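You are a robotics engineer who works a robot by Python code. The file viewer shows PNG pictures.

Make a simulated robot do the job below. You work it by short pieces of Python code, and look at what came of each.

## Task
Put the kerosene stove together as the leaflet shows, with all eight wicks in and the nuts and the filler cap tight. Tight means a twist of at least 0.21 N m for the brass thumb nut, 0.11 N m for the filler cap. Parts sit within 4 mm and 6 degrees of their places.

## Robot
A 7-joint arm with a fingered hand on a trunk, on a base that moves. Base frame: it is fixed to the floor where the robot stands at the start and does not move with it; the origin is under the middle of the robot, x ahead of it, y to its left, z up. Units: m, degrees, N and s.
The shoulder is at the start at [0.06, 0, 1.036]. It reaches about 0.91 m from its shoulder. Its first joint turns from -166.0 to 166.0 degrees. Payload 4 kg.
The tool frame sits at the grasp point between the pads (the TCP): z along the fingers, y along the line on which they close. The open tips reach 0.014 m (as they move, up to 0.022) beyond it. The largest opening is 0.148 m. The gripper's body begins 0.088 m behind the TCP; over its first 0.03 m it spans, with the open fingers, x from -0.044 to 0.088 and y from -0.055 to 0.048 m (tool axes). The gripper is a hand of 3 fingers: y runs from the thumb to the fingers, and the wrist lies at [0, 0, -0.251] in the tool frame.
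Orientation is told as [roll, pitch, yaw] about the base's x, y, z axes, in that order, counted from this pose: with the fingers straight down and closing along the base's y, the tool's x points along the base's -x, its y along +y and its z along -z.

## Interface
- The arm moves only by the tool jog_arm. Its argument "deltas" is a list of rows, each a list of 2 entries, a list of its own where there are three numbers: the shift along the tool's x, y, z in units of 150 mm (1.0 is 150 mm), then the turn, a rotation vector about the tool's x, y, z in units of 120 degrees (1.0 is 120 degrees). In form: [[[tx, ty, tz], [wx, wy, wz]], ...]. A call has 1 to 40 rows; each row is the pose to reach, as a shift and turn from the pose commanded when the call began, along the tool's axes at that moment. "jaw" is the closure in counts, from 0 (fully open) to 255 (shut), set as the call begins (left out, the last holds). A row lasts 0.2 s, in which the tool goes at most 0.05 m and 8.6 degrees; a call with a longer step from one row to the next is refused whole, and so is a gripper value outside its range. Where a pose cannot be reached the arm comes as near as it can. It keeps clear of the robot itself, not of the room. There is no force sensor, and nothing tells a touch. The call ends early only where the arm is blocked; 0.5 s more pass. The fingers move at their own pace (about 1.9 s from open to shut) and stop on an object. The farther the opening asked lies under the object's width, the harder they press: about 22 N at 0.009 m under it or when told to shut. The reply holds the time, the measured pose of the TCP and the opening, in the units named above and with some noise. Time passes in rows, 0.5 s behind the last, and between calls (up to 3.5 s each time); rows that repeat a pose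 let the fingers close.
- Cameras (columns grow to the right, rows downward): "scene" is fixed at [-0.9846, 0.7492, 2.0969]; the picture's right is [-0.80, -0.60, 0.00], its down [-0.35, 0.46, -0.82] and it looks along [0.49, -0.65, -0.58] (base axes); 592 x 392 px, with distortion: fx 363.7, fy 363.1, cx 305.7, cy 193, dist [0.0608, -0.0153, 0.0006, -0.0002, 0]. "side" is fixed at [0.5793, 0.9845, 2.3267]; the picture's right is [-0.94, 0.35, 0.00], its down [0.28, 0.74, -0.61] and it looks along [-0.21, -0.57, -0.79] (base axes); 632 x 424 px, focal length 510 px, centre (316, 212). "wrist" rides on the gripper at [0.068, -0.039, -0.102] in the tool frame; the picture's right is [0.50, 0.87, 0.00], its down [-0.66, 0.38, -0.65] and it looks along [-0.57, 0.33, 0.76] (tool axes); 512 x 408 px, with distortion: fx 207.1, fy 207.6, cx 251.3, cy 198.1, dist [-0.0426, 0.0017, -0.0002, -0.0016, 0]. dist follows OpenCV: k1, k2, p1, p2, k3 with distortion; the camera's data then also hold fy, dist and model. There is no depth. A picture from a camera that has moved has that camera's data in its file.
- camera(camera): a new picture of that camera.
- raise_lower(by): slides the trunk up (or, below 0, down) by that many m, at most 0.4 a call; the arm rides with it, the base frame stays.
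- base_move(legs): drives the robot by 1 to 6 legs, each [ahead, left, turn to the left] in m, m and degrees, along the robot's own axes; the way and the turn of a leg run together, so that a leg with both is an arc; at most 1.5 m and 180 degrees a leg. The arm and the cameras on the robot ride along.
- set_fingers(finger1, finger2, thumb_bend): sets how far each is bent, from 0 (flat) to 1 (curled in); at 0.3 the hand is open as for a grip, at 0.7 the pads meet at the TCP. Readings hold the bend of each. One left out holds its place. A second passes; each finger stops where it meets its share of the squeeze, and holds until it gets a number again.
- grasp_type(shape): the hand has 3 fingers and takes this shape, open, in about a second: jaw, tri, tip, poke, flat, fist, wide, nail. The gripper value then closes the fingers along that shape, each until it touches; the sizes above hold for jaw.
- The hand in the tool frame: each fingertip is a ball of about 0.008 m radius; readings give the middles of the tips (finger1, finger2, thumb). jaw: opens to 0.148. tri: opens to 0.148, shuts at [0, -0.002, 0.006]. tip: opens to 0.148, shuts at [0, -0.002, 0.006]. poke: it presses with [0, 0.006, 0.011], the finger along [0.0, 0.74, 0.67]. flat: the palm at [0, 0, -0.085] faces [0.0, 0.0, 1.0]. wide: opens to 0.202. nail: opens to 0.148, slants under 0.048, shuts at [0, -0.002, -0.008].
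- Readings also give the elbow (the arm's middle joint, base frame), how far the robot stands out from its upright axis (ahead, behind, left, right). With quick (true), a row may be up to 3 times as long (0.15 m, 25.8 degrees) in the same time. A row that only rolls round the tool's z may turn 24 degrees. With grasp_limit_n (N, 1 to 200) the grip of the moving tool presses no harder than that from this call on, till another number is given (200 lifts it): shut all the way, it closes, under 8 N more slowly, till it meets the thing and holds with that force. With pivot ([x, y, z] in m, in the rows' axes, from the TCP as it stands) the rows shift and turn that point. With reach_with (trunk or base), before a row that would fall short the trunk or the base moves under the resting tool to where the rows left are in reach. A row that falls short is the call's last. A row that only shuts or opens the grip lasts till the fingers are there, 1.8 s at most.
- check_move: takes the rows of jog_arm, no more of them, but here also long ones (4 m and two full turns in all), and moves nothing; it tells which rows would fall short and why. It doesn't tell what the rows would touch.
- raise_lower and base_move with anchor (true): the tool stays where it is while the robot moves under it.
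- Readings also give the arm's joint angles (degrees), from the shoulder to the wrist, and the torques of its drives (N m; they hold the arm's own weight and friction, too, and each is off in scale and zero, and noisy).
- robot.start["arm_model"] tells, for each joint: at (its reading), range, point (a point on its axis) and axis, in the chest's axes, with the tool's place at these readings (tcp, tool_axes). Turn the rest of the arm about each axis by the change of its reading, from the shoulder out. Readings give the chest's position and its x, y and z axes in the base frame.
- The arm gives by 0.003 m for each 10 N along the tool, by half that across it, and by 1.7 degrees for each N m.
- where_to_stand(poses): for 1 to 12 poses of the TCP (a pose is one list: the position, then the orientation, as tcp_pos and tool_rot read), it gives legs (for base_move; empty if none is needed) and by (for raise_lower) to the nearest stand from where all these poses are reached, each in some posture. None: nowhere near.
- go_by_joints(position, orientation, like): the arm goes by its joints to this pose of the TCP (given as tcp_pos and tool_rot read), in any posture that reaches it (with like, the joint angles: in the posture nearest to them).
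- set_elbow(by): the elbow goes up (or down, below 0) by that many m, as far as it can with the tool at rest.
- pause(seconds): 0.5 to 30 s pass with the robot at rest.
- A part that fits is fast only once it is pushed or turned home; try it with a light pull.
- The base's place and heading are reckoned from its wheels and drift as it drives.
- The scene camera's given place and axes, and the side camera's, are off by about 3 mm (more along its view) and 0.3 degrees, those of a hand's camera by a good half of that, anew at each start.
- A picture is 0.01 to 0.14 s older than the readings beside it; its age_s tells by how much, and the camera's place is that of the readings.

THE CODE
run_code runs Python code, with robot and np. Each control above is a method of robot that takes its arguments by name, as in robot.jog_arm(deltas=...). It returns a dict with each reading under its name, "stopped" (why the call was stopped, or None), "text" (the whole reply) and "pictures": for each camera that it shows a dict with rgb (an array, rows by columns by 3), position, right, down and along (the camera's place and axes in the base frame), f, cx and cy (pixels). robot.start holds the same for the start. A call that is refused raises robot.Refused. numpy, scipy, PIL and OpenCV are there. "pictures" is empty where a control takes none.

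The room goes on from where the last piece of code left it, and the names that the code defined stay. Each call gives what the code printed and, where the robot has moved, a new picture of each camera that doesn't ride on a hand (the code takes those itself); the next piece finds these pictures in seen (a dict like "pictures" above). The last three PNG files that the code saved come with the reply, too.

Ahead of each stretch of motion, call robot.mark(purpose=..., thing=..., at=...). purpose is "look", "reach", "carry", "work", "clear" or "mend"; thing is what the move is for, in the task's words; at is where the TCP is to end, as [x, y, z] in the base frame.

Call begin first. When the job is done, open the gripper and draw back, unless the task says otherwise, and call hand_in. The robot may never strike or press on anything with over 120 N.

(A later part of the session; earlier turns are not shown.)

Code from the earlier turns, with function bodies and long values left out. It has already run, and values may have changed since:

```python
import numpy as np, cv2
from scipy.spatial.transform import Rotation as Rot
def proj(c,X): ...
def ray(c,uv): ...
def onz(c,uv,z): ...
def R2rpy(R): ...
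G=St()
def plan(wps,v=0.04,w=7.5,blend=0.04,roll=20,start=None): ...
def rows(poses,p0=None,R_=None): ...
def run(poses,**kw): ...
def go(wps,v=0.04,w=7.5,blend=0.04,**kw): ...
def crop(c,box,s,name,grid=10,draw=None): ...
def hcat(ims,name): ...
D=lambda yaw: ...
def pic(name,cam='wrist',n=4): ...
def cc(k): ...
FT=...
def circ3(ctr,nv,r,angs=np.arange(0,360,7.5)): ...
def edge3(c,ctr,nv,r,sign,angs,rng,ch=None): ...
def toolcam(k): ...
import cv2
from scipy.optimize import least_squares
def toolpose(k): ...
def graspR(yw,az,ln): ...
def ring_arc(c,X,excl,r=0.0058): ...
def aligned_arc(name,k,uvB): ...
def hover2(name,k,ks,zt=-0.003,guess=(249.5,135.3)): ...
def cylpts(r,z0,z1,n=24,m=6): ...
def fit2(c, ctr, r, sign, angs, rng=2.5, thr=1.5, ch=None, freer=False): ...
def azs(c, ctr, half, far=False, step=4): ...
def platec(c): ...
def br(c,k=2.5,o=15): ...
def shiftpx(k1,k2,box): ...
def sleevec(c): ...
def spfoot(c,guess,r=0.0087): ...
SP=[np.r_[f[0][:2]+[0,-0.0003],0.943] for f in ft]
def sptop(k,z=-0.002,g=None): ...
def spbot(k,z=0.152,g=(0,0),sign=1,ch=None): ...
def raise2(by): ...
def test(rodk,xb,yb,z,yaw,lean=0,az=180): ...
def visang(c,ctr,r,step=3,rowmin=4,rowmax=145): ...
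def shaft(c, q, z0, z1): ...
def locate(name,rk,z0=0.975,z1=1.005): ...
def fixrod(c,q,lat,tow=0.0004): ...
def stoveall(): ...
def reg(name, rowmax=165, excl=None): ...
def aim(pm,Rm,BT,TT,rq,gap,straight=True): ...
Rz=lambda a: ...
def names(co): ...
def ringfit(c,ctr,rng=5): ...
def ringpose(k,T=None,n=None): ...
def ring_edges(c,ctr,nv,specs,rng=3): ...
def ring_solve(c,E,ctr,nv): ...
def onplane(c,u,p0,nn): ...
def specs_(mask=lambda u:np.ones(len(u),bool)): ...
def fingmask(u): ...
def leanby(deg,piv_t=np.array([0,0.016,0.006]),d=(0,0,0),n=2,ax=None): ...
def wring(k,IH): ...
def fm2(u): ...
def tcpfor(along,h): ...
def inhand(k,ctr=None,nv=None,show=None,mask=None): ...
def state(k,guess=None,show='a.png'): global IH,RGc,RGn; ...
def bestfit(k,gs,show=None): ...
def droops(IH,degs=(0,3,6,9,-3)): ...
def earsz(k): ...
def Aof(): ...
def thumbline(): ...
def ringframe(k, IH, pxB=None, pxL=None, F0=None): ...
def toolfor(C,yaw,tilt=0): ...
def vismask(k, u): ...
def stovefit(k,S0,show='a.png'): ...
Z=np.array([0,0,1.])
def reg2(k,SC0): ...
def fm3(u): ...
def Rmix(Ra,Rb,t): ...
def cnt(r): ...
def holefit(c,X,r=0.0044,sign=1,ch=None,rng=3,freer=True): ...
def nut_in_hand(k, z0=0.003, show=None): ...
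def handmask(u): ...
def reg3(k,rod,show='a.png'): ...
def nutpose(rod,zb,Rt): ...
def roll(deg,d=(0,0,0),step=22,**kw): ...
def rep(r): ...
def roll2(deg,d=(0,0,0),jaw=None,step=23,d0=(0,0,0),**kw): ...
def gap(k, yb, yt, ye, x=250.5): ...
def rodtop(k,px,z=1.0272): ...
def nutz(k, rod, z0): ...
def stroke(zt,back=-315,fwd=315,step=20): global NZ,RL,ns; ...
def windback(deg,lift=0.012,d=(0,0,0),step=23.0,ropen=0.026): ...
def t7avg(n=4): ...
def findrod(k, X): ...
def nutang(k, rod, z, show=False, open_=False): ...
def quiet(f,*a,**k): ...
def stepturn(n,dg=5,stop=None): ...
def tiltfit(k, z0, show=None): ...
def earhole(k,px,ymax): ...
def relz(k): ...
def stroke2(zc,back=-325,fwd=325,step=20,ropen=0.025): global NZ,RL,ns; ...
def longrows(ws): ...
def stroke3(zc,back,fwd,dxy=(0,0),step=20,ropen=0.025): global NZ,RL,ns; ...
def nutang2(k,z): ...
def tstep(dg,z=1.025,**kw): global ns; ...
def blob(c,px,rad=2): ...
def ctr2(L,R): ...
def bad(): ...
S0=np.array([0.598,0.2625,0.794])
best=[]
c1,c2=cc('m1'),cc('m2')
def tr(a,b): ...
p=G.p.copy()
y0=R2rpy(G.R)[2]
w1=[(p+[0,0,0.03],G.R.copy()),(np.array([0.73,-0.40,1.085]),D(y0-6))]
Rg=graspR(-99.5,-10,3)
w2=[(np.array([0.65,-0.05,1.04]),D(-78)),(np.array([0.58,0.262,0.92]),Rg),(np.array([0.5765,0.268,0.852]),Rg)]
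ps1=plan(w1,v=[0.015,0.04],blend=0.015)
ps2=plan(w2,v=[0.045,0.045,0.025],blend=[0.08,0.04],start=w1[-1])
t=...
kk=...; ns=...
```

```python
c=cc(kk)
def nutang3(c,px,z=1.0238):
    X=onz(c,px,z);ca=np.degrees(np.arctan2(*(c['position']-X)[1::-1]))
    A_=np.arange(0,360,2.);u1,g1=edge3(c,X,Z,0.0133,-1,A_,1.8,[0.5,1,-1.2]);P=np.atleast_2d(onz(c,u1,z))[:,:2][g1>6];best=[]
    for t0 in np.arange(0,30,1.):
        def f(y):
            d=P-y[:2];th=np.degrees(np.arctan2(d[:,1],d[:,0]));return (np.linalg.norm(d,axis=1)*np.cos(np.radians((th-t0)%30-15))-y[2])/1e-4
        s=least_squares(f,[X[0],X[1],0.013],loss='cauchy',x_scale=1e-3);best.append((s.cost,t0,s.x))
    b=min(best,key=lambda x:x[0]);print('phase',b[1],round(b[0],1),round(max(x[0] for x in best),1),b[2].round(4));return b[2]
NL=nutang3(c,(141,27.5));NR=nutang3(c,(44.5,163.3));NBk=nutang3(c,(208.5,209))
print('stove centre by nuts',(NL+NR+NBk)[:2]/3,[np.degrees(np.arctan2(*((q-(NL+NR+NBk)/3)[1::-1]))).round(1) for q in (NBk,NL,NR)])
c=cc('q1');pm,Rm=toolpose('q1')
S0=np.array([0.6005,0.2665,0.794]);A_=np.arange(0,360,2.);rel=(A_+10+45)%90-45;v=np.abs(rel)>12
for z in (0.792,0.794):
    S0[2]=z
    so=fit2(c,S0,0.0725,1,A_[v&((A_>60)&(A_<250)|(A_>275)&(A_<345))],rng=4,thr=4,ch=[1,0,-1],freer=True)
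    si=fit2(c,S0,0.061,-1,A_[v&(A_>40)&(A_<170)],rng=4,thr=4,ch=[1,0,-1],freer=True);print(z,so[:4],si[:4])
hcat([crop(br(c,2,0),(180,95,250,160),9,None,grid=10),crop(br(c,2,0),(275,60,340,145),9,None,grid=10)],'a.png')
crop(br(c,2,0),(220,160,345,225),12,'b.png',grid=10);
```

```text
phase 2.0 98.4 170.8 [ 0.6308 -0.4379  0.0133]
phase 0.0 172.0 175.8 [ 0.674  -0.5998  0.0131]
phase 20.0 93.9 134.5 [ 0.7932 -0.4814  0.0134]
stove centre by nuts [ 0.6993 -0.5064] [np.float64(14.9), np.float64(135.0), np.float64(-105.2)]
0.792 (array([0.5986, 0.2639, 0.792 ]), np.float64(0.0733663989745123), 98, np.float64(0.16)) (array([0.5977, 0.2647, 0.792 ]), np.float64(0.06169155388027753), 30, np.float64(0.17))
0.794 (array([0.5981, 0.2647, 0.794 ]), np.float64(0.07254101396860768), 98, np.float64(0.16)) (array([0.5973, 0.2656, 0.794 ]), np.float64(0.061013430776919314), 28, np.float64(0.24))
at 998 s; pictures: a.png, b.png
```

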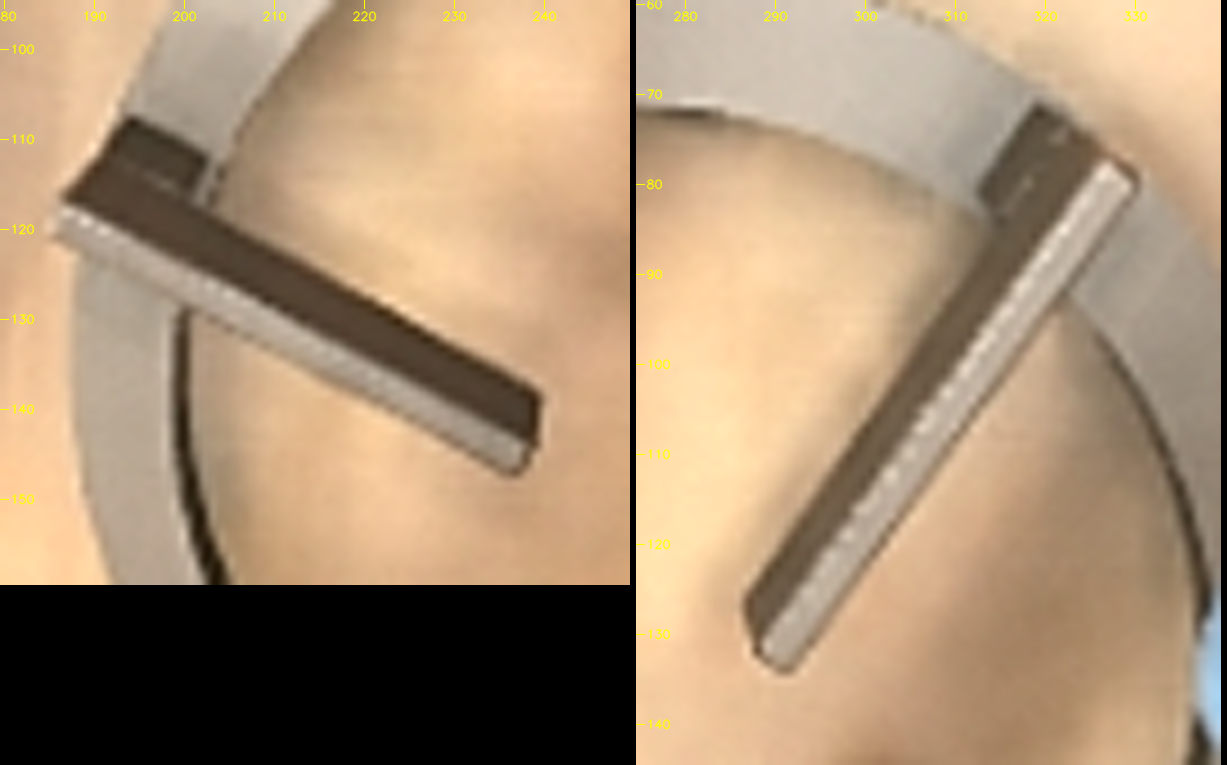

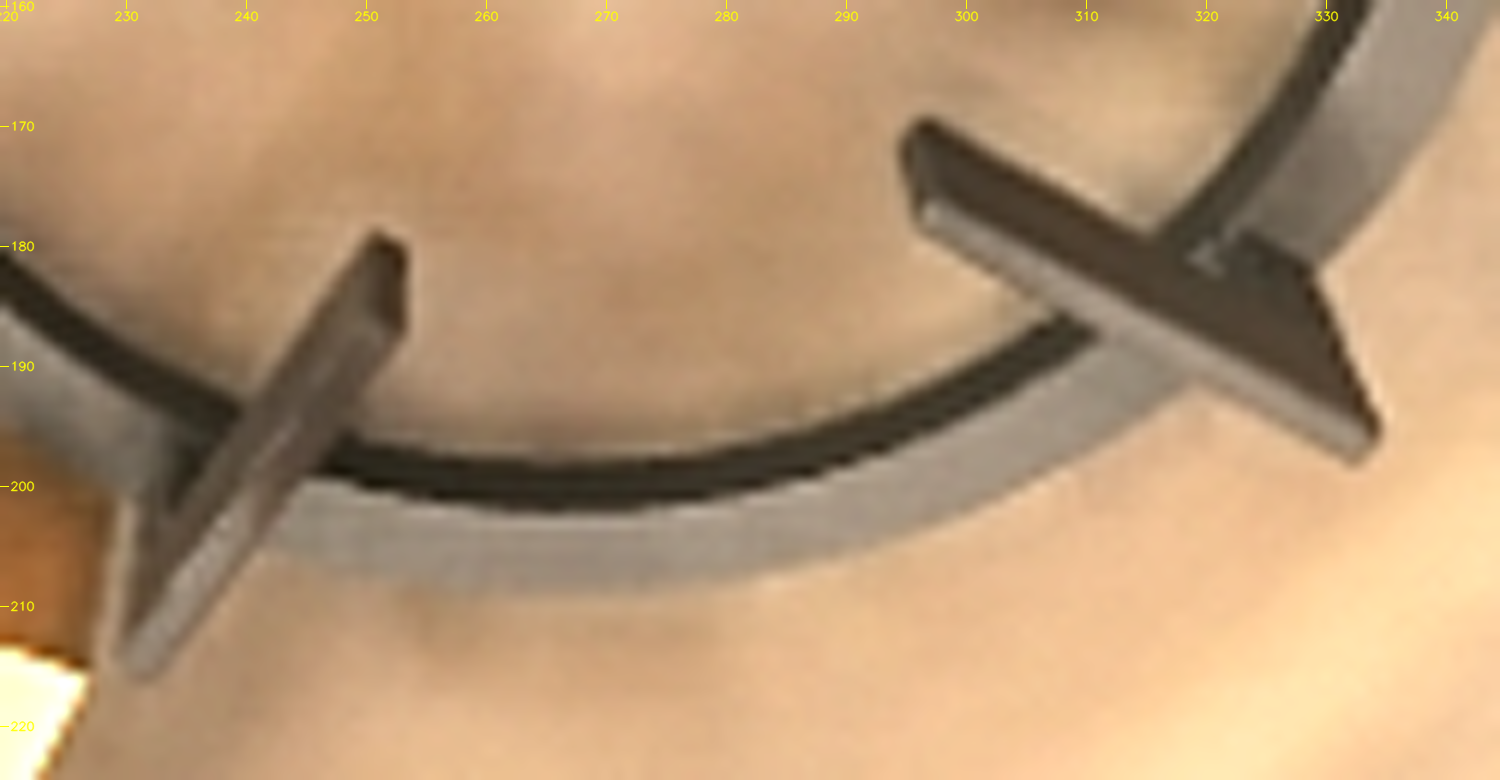

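```python
def prongs(x,R_=np.eye(3)):
    o=[]
    for a in (180,90,0,270):
        e=np.array([np.cos(np.radians(a+x[2])),np.sin(np.radians(a+x[2])),0]);o+= [np.r_[x[:2],x[3]]+e*x[5],np.r_[x[:2],x[3]]+e*x[4]]
    return np.array(o)
U=np.array([(186.3,119.3),(237.3,145.5),(328.4,78.6),(289.9,132.8),(333.2,197),(296.6,177.3),(231.2,215),(251.8,186.6)])
s=least_squares(lambda x:np.r_[(proj(c,prongs(x))-U).ravel()/0.4,(x[:2]-[0.5979,0.265])/0.0004],[0.598,0.265,-10,0.816,0.027,0.07],x_scale=[1e-3,1e-3,1,1e-3,1e-3,1e-3]);PS=s.x;print(PS.round(4),np.abs(s.fun).max())
print('bar width',np.linalg.norm(onz(c,(238.5,143.8),PS[3])-onz(c,(236.5,147.3),PS[3])),np.linalg.norm(onz(c,(326.8,77.3),PS[3])-onz(c,(330,79.7),PS[3])))
# heights on the E bar: points on its near face
def onvert(px,p0,n): v=ray(c,px)[0];return c['position']+v*((p0-c['position'])@n)/(v@n)
n_=np.array([-np.sin(np.radians(PS[2])),np.cos(np.radians(PS[2])),0]);p0_=np.r_[PS[:2],0]+n_*0.0015
for px in ((297,169.3),(310,176.3),(298,176),(323.5,178.7),(328.5,181.5),(334.5,195)): q=onvert(px,p0_,n_);print(px,'r',np.linalg.norm(q[:2]-PS[:2]).round(4),'z',q[2].round(4))
print(pm,R2rpy(Rm))
print('rack corner',onz(c,(228,203),0.816),onz(c,(204,208),0.816),'rim',onz(c,(167,120),0.794),onz(c,(162,120),0.794))
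```

```text
[ 0.598   0.2651 -9.46    0.8173  0.0287  0.0704] 1.4242213073232435
bar width 0.0033884114187809687 0.0026810308347546166
(297, 169.3) r 0.0295 z 0.8057
(310, 176.3) r 0.0445 z 0.8053
(298, 176) r 0.0286 z 0.8173
(323.5, 178.7) r 0.0644 z 0.7941
(328.5, 181.5) r 0.0711 z 0.7941
(334.5, 195) r 0.0711 z 0.8158
[0.5822 0.2688 0.8626] [  -2.423     0.3717 -100.0113]
rack corner [0.5791 0.2093 0.816 ] [0.5586 0.1941 0.816 ] rim [0.5083 0.2598 0.794 ] [0.5042 0.2583 0.794 ]
at 998 s; pictures: none, as the robot has not moved
```

```python
et=np.array([np.cos(np.radians(170.5)),np.sin(np.radians(170.5)),0])
tg=np.r_[PS[:2],0.8109]+et*0.0187;dv=tg-pm;print(tg,dv)
Rg2=Rot.from_euler('z',0.5,degrees=True).as_matrix()@G.R
robot.mark(purpose='reach',thing='pan support',at=tg.tolist())
r=go([(G.p+dv*[1,1,0.45],Rg2),(G.p+dv-[0,0,0.0003],Rg2)],v=[0.015,0.012],blend=0.005);rep(r)
pic('q2');c=cc('q2');pm,Rm=toolpose('q2')
T=pm+np.array(r['fingertips'])@Rm.T;print(T.round(4),'u',((T-np.r_[PS[:2],0])@et).round(4),'v',((T-np.r_[PS[:2],0])@np.cross(Z,et)).round(4))
PP=prongs(PS)
crop(br(c,1.4,0),(80,20,440,300),4,'a.png',grid=20,draw=[(PP[2*i:2*i+2],) for i in range(4)]+[(circ3(np.r_[PS[:2],0.794],Z,0.0725),)]);
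```

```text
[0.5796 0.2681 0.8109] [-0.0026 -0.0007 -0.0517]
q7 41.2 t7 -0.06 tcp [0.5816, 0.2699, 0.8112] yaw -99.7 W [ 0.4 -1.2  3.7] tips [[56.1, 32.9, 6.4], [-56.5, 33.0, 6.0], [0.1, -65.2, 6.2]]
q2 cam-tcp [0.5799 0.2691 0.8116] [ -2.36   0.4  -99.61] minus cmd mm [ 6.1  1.7 11.6] read-cmd [ 7.7  2.6 11.2]
[[0.6223 0.3194 0.804 ]
 [0.6036 0.2083 0.8037]
 [0.5163 0.2806 0.8079]] u [-0.015  -0.0148  0.0831] v [-0.0576  0.055  -0.0018]
at 999 s; pictures: scene, side, a.png
```

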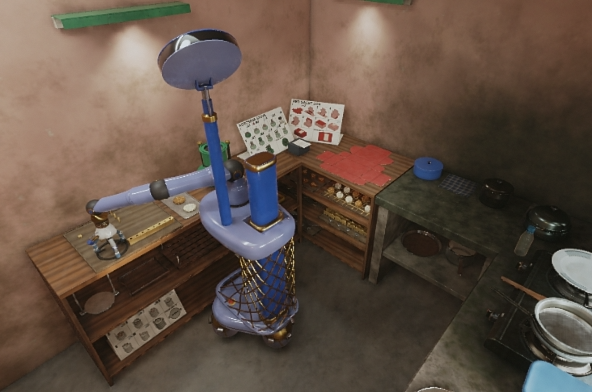

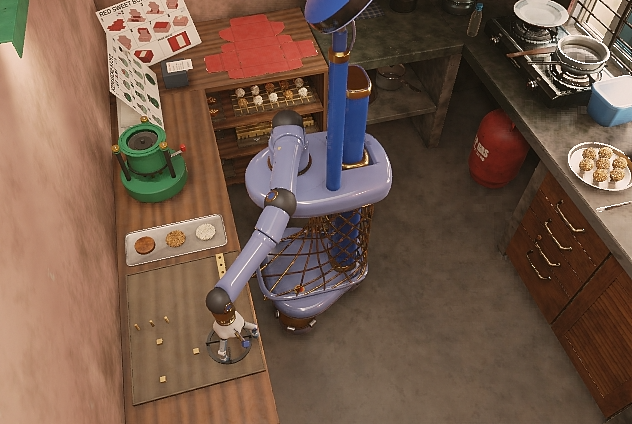

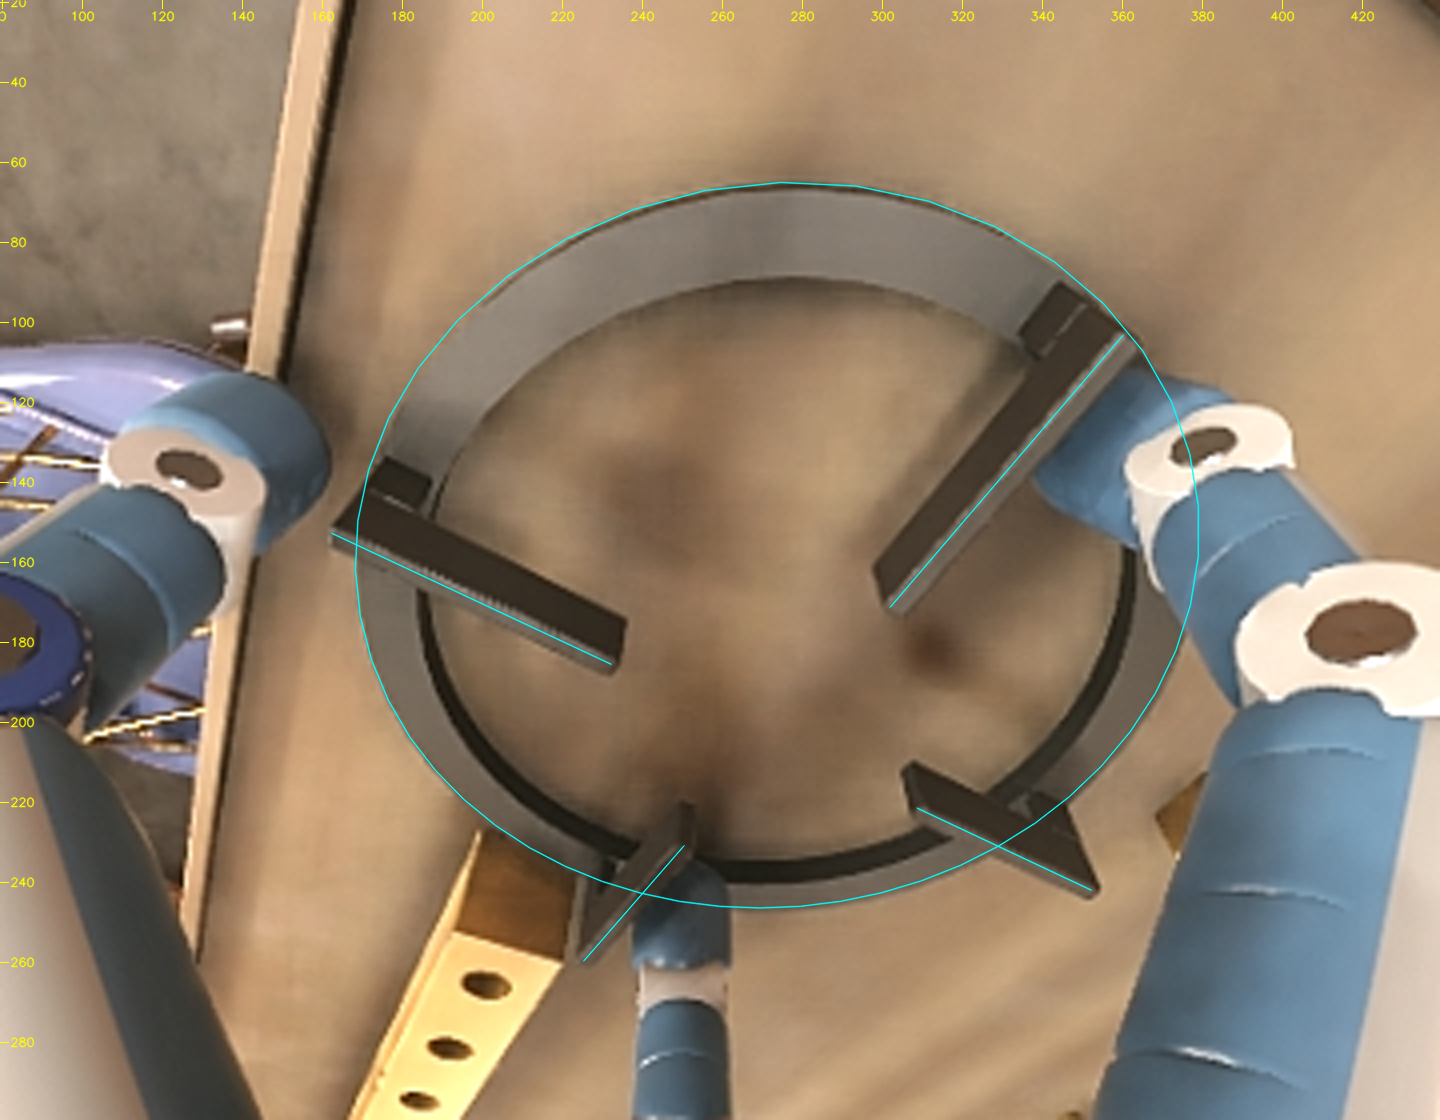

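```python
ev=np.cross(Z,et)
r=run([(G.p+ev*0.0015+et*0.001+[0,0,-0.0004],G.R.copy())]);rep(r)
r=run([(G.p.copy(),G.R.copy())],jaw=cnt(0.051),grasp_limit_n=12);rep(r);print(r['bend'])
pic('q3');c=cc('q3');pm,Rm=toolpose('q3')
T=pm+np.array(r['fingertips'])@Rm.T;print(T.round(4),'u',((T-np.r_[PS[:2],0])@et).round(4),'v',((T-np.r_[PS[:2],0])@ev).round(4))
crop(br(c,1.4,0),(80,20,440,300),4,'a.png',grid=20,draw=[(PP[2*i:2*i+2],) for i in range(4)]+[(circ3(np.r_[PS[:2],0.794],Z,0.0725),)]);
```

```text
q7 40.9 t7 0.02 tcp [0.5807, 0.2686, 0.8098] yaw -99.4 W [-0.3 -1.9  2.9] tips [[56.1, 32.9, 6.4], [-55.1, 33.2, 6.4], [0.1, -65.2, 6.2]]
q7 40.4 t7 -0.04 tcp [0.5806, 0.2686, 0.81] yaw -99.6 W [ 0.4 -1.4  7.8] tips [[42.2, 25.2, 5.7], [-43.2, 25.4, 5.9], [-0.5, -55.2, 6.3]]
[0.47, 0.47, 0.45]
q3 cam-tcp [0.5796 0.2668 0.8101] [ -2.51   0.44 -99.54] minus cmd mm [ 6.9  0.8 10.4] read-cmd [ 7.9  2.6 10.4]
[[0.6117 0.3052 0.8036]
 [0.5977 0.221  0.8028]
 [0.5254 0.2765 0.8061]] u [-0.0069 -0.007   0.0735] v [-0.0419  0.0435  0.0007]
at 1002 s; pictures: scene, side, a.png
```

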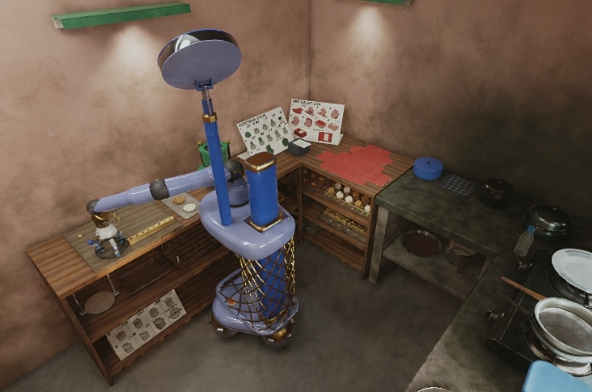

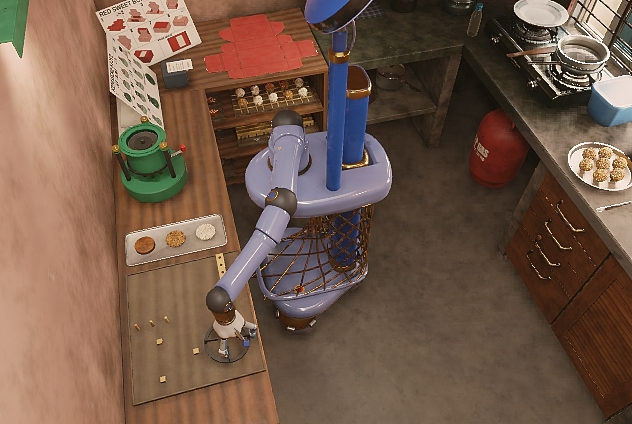

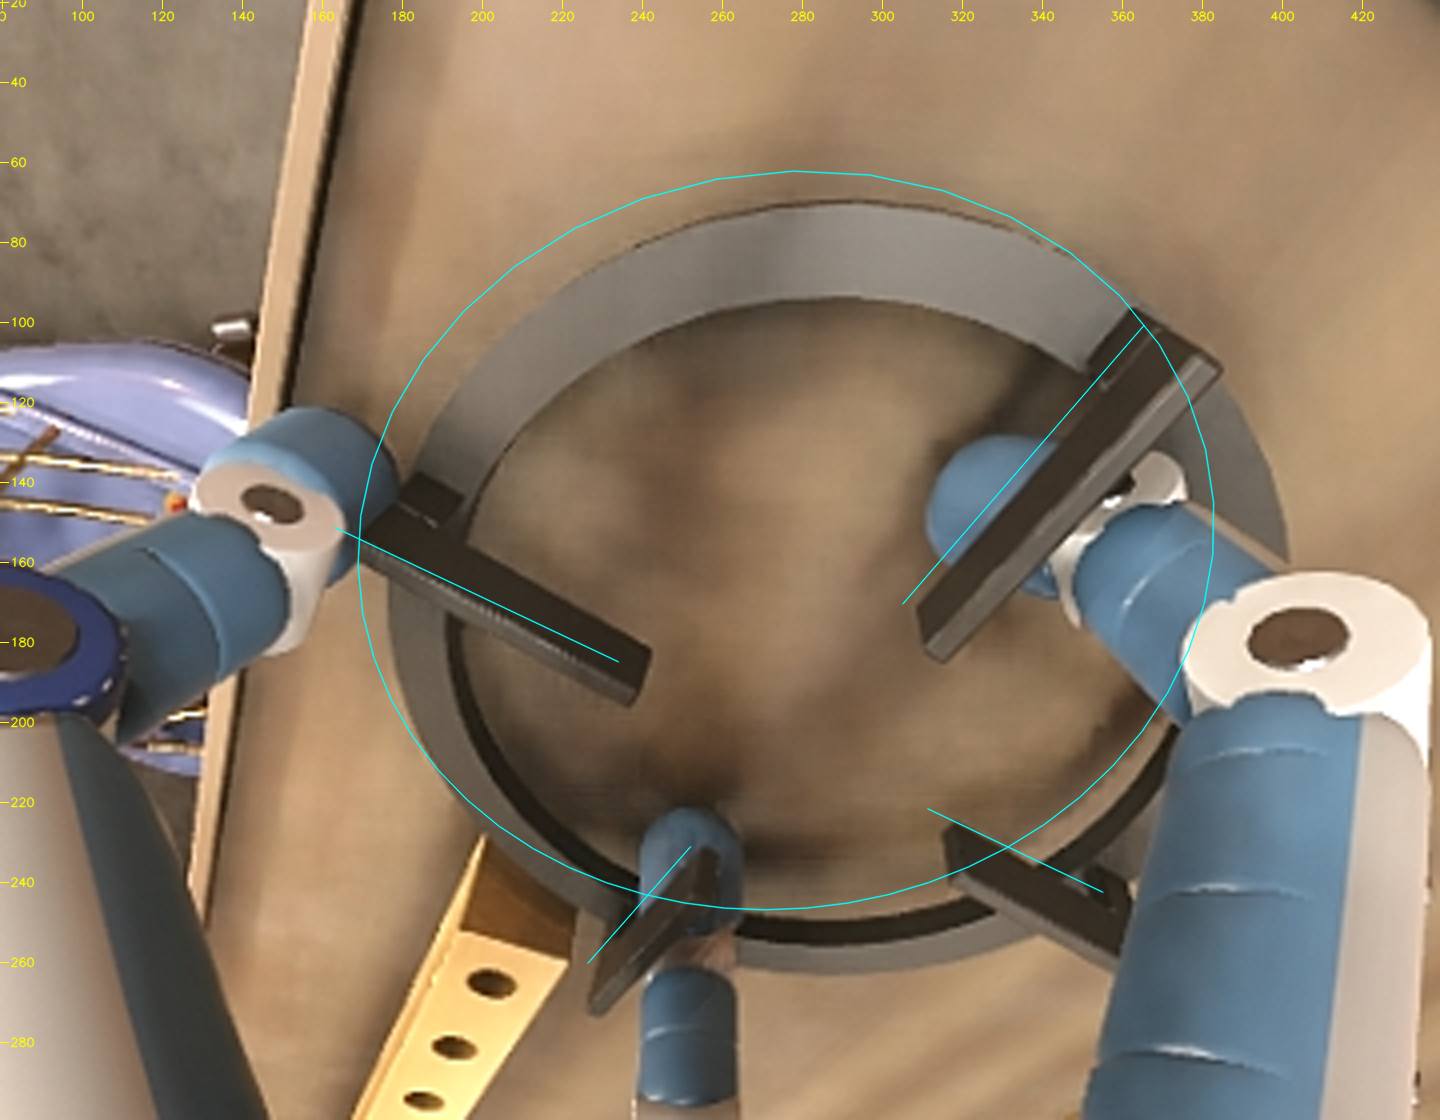

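```python
def supmodel():
    # edges of the support in its own frame (origin: centre of the ring's underside, x toward the prong away from the thumb)
    return None
def supfit(k,x0,rng=(6,3,2),show=None,picks=None):
    c=cc(k);x=np.array(x0,float);im=cv2.GaussianBlur(c['rgb'].astype(float),(0,0),0.6);Y=im.mean(2)
    def pose(y): return y[:3],Rot.from_rotvec(np.radians([y[3],y[4],0])).as_matrix()@Rz(y[5])
    def W(y,P): p,R_=pose(y);return p+P@R_.T
    if picks is not None:
        x=least_squares(lambda y:(proj(c,W(y,picks[0]))-picks[1]).ravel(),x,x_scale=[1e-3]*3+[1]*3).x;print('picks res',np.abs(proj(c,W(x,picks[0]))-picks[1]).max().round(2))
    if show:
        p,R_=pose(x);dr=[(circ3(p+R_[:,2]*0.005,R_[:,2],0.0718),),(circ3(p+R_[:,2]*0.005,R_[:,2],0.061),)]+[(W(x,SP[2*i:2*i+2]),(255,0,0)) for i in range(4)]
        crop(br(c,1.5,0),(120,30,440,310),4,show,grid=20,draw=dr)
    print(k,'support',x[:3].round(4),'tilt',x[3:5].round(1),'yaw',x[5].round(1));return x
SP=prongs(np.r_[0,0,0,PS[3]-0.789,PS[4],PS[5]])
hcat([crop(br(c,2,0),(160,130,250,205),8,None,grid=10),crop(br(c,2,0),(300,90,395,195),8,None,grid=10)],'a.png')
crop(br(c,2,0),(220,215,370,285),10,'b.png',grid=10);
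```

```text
at 1002 s; pictures: a.png, b.png
```

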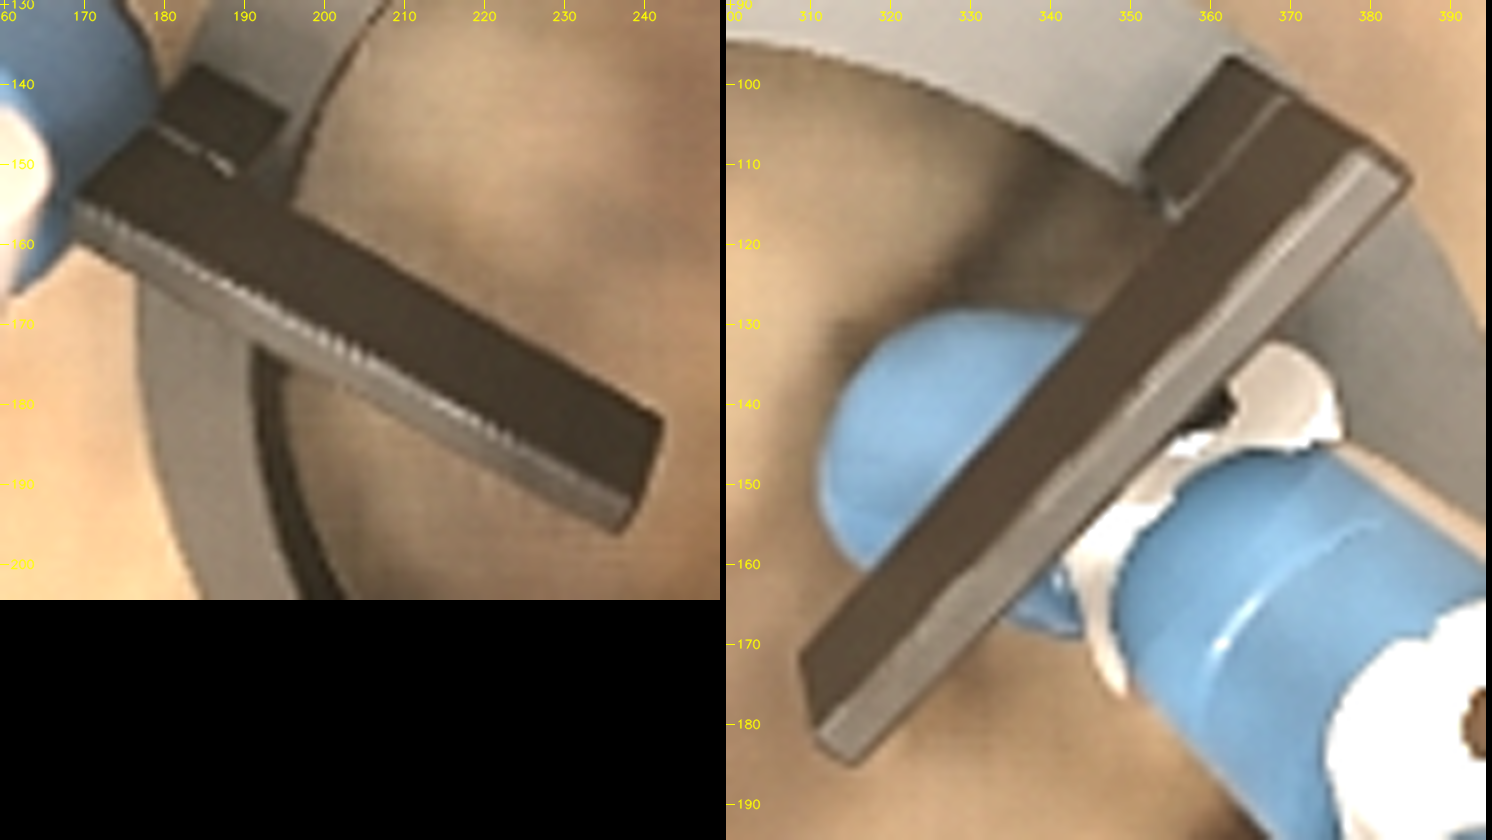

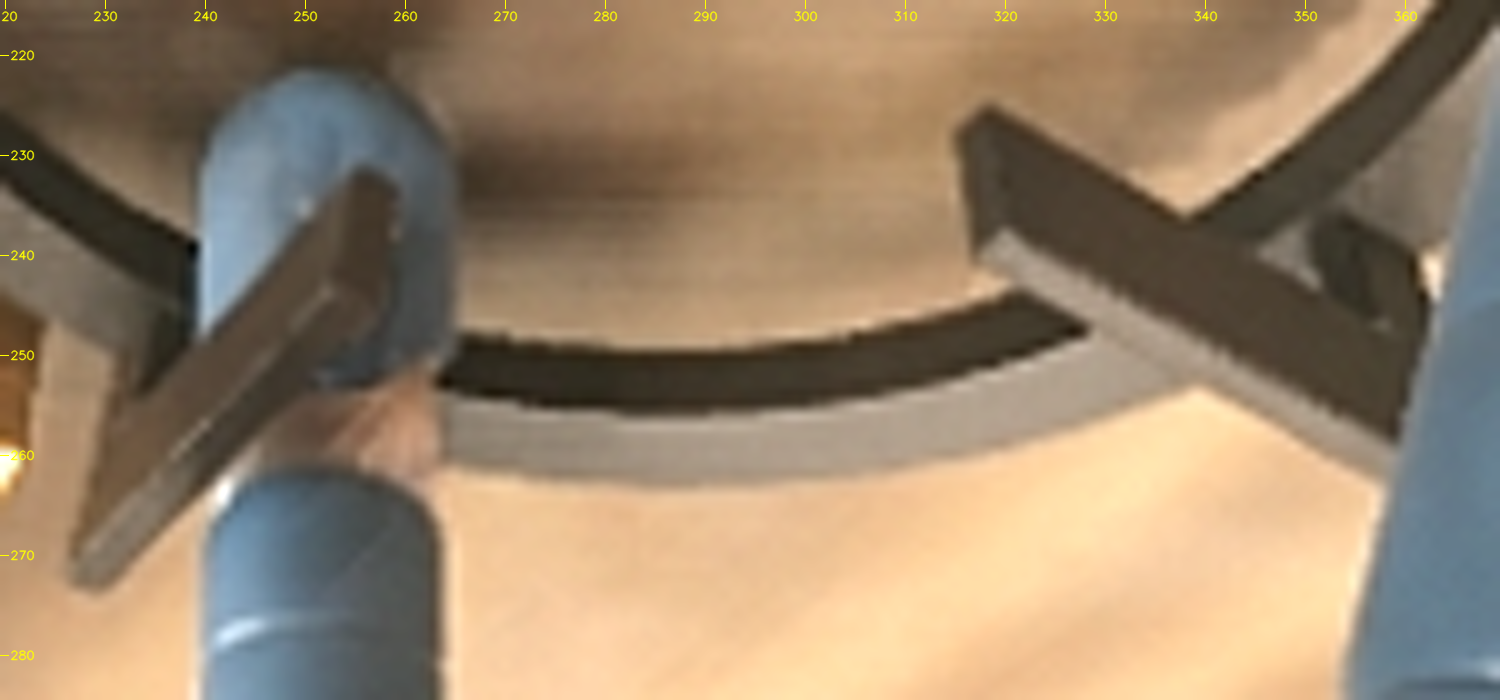

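```python
U3=np.array([(169.2,157),(237.3,194.2),(382.3,110.2),(312.8,183),(319,239.3),(228,272),(255,244.8)])
PK=(SP[[0,1,2,3,5,6,7]],U3)
x=supfit('q3',[0.598,0.265,0.795,0,-5,-9.5],picks=PK,show='a.png')
def suppose(y): return y[:3].copy(),Rot.from_rotvec(np.radians([y[3],y[4],0])).as_matrix()@Rz(y[5])
ps_,Rs_=suppose(x);print('low point',(ps_+circ3(np.zeros(3),Z,0.0718)@Rs_.T)[:,2].min().round(4),'high',(ps_+circ3(np.zeros(3),Z,0.0718)@Rs_.T)[:,2].max().round(4))
print('tips in support frame',((T-ps_)@Rs_*1e3).round(1))
```

```text
picks res 1.33
q3 support [0.6042 0.2648 0.7999] tilt [-0.6 -7.2] yaw -9.2
low point 0.7909 high 0.8089
tips in support frame [[  1.4  41.2   3.1]
 [  0.9 -44.2   3.1]
 [-78.3  -0.9  16.1]]
at 1002 s; pictures: a.png
```

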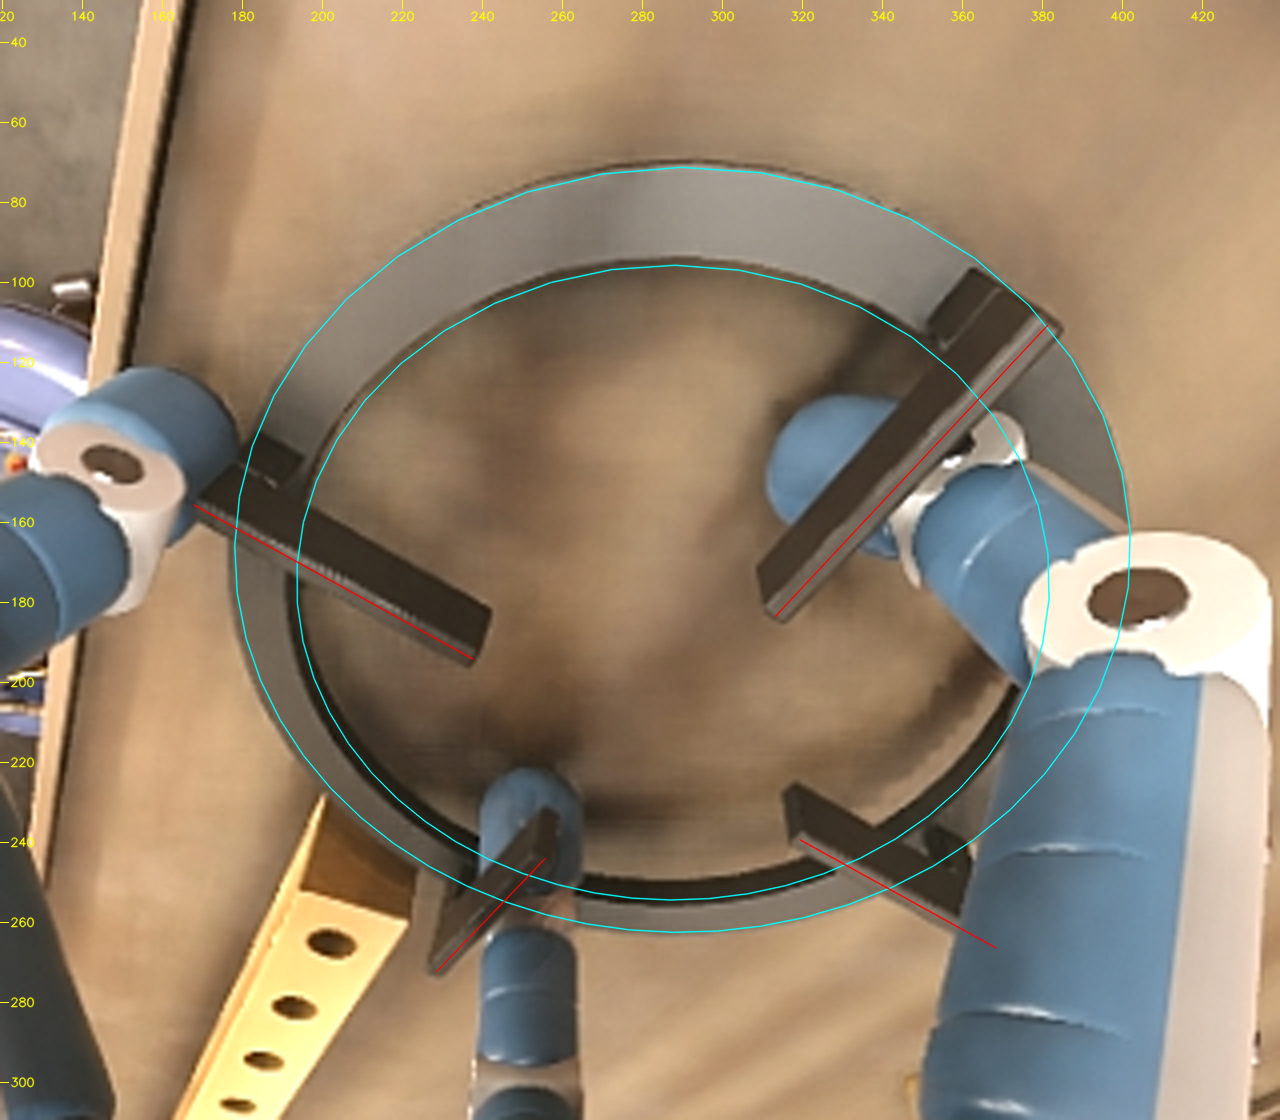

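```python
def supauto(k,x0,show='a.png',tool=False):
    # refine the support's pose from the edges of its prongs and ring
    c=toolcam(k) if tool else cc(k);x=np.array(x0,float);return x
robot.mark(purpose='carry',thing='pan support',at=[0.582,0.268,0.845])
p=G.p.copy()
r=run([(p+[0.0003*i,0.0003*i,dz],G.R.copy()) for i,dz in enumerate((0.003,0.008,0.016,0.026,0.035))]);rep(r)
pic('q4');c=cc('q4')
a=G.pics['q3']['rgb'];b=G.pics['q4']['rgb']
pm4,Rm4=toolpose('q4');Rrel=Rm.T@Rs_;prel=Rm.T@(ps_-pm)
p4=pm4+Rm4@prel;R4=Rm4@Rrel
crop(br(c,1.5,0),(120,30,440,310),4,'a.png',grid=20,draw=[(circ3(p4+R4[:,2]*0.005,R4[:,2],0.0718),)]+[(p4+SP[2*i:2*i+2]@R4.T,(255,0,0)) for i in range(4)]);
```

```text
q7 40.2 t7 -0.13 tcp [0.5824, 0.2675, 0.8462] yaw -99.6 W [ 0.4 -1.1  7.2] tips [[41.3, 25.7, 5.9], [-40.8, 25.9, 6.0], [-0.5, -55.2, 6.3]]
q4 cam-tcp [0.5813 0.2678 0.8457] [ -2.4    0.46 -99.57] minus cmd mm [ 7.5  0.6 11.1] read-cmd [ 8.5  0.3 11.6]
at 1003 s; pictures: scene, side, a.png
```

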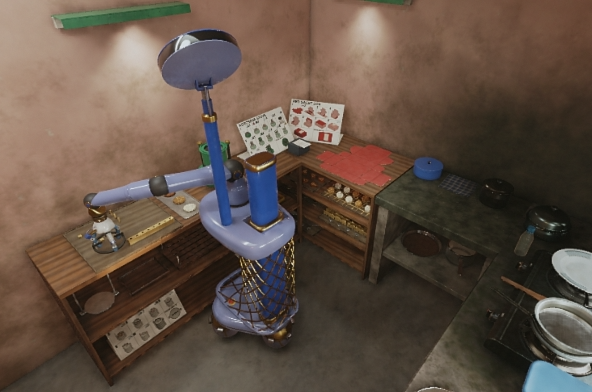

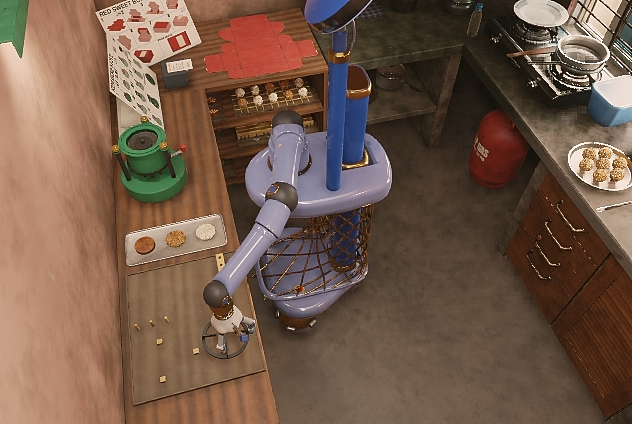

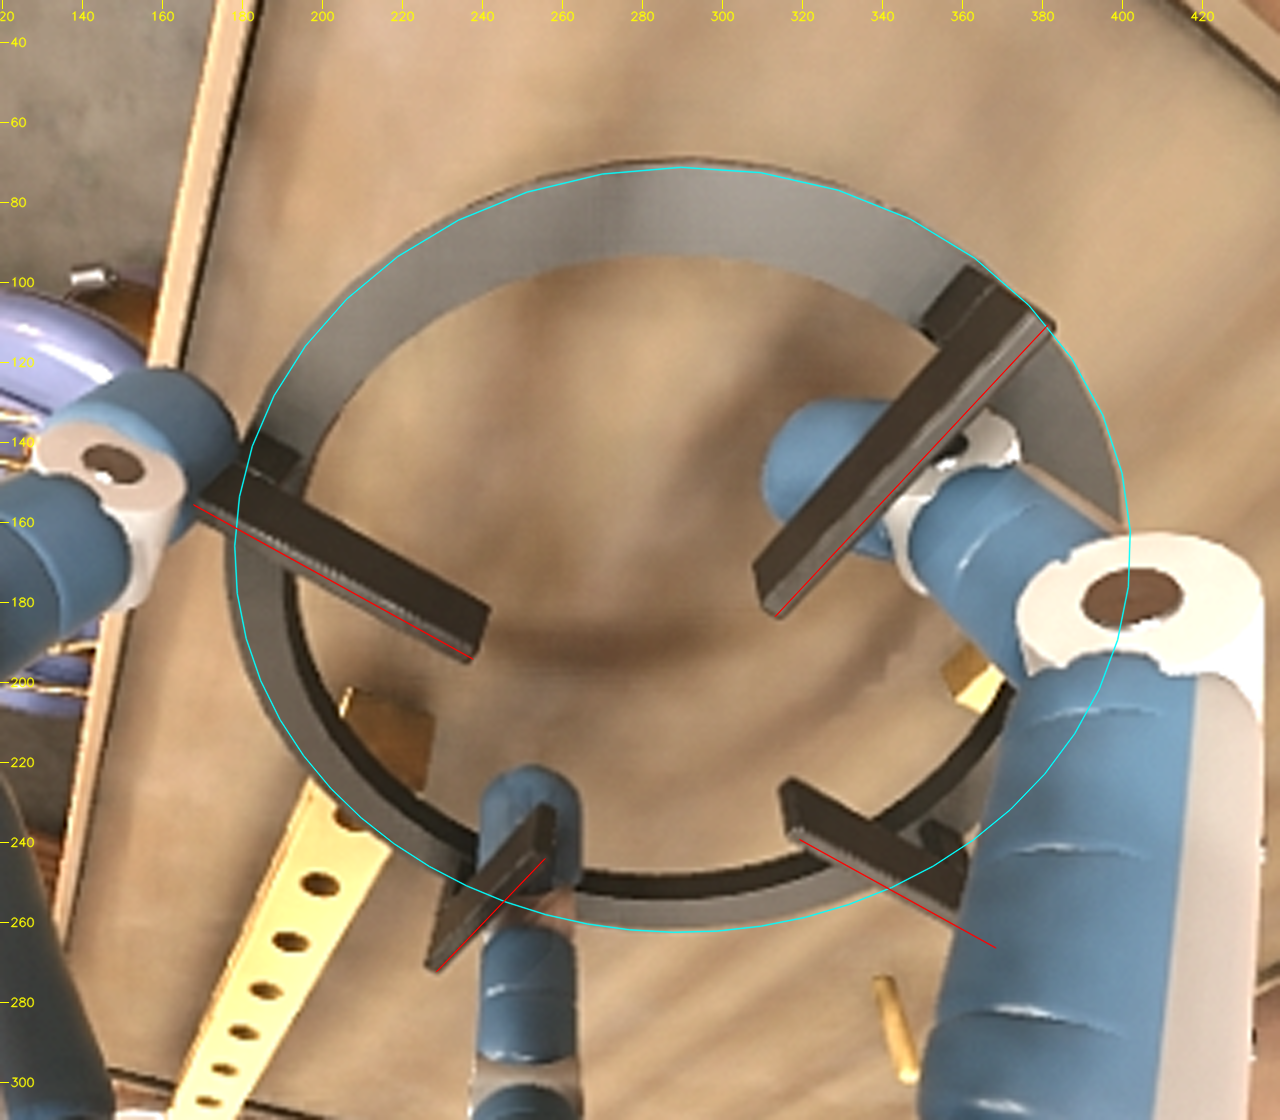

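```python
def handfor(ps,Rs): R_=Rs@Rrel.T;return ps-R_@prel,R_
def Rsup(yaw,tilt): return Rz(yaw)@Rot.from_euler('y',-tilt,degrees=True).as_matrix()
pt,Rt=handfor(np.array([0.699,-0.5068,1.046]),Rsup(14.5,4));print(pt,R2rpy(Rt))
# allow for the arm's offset there
Rc_=Rt.copy();pc=pt-[-0.002,-0.001,0.0085]
p=G.p.copy()
wps=[(p+[0.003,-0.015,0.09],G.R.copy()),(np.array([0.62,-0.03,1.06]),Rot.from_matrix([G.R,Rc_]).mean().as_matrix()),(np.array([0.668,-0.33,1.105]),Rc_),(pc+[0,0,0.03],Rc_),(pc,Rc_)]
ps=plan(wps,v=[0.02,0.035,0.038,0.03,0.012],w=5,blend=[0.04,0.09,0.09,0.015])
t=robot.check_move(deltas=rows(ps[:40]))['text'];print(len(ps),t[:100])
if t.startswith('every') and len(ps)<=40:
    robot.mark(purpose='carry',thing='pan support',at=pt.round(4).tolist())
    r=run(ps);rep(r);pic('q5');c=cc('q5');pm5,Rm5=toolpose('q5');p5=pm5+Rm5@prel;R5=Rm5@Rrel;print(p5)
    crop(br(c,1.4,0),(120,10,460,320),4,'a.png',grid=20,draw=[(circ3(p5+R5[:,2]*0.005,R5[:,2],0.0718),)]+[(p5+SP[2*i:2*i+2]@R5.T,(255,0,0)) for i in range(4)]+[(circ3(np.array([0.699,-0.5068,1.0096]),Z,0.0574),(255,255,0)),(circ3(np.array([0.699,-0.5068,1.0147]),Z,0.0733),(255,0,255))]);
```

```text
[ 0.6763 -0.5135  1.0574] [ -5.599   -0.1354 -75.9416]
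31 every row is in reach
fingertips at the last pose, as now bent (base frame): [[0.692, -0.467, 1.049]
q7 -69.0 t7 -0.04 tcp [0.6765, -0.5133, 1.0564] yaw -76.6 W [-0.6 -0.2  5.4] tips [[41.3, 25.7, 5.9], [-40.8, 25.9, 6.0], [-0.5, -55.2, 6.3]]
q5 cam-tcp [ 0.6762 -0.5133  1.0582] [ -5.07  -0.23 -76.59] minus cmd mm [-2.1 -0.8  9.3] read-cmd [-1.8 -0.8  7.5]
[ 0.6993 -0.5068  1.0461]
at 1010 s; pictures: scene, side, a.png
```

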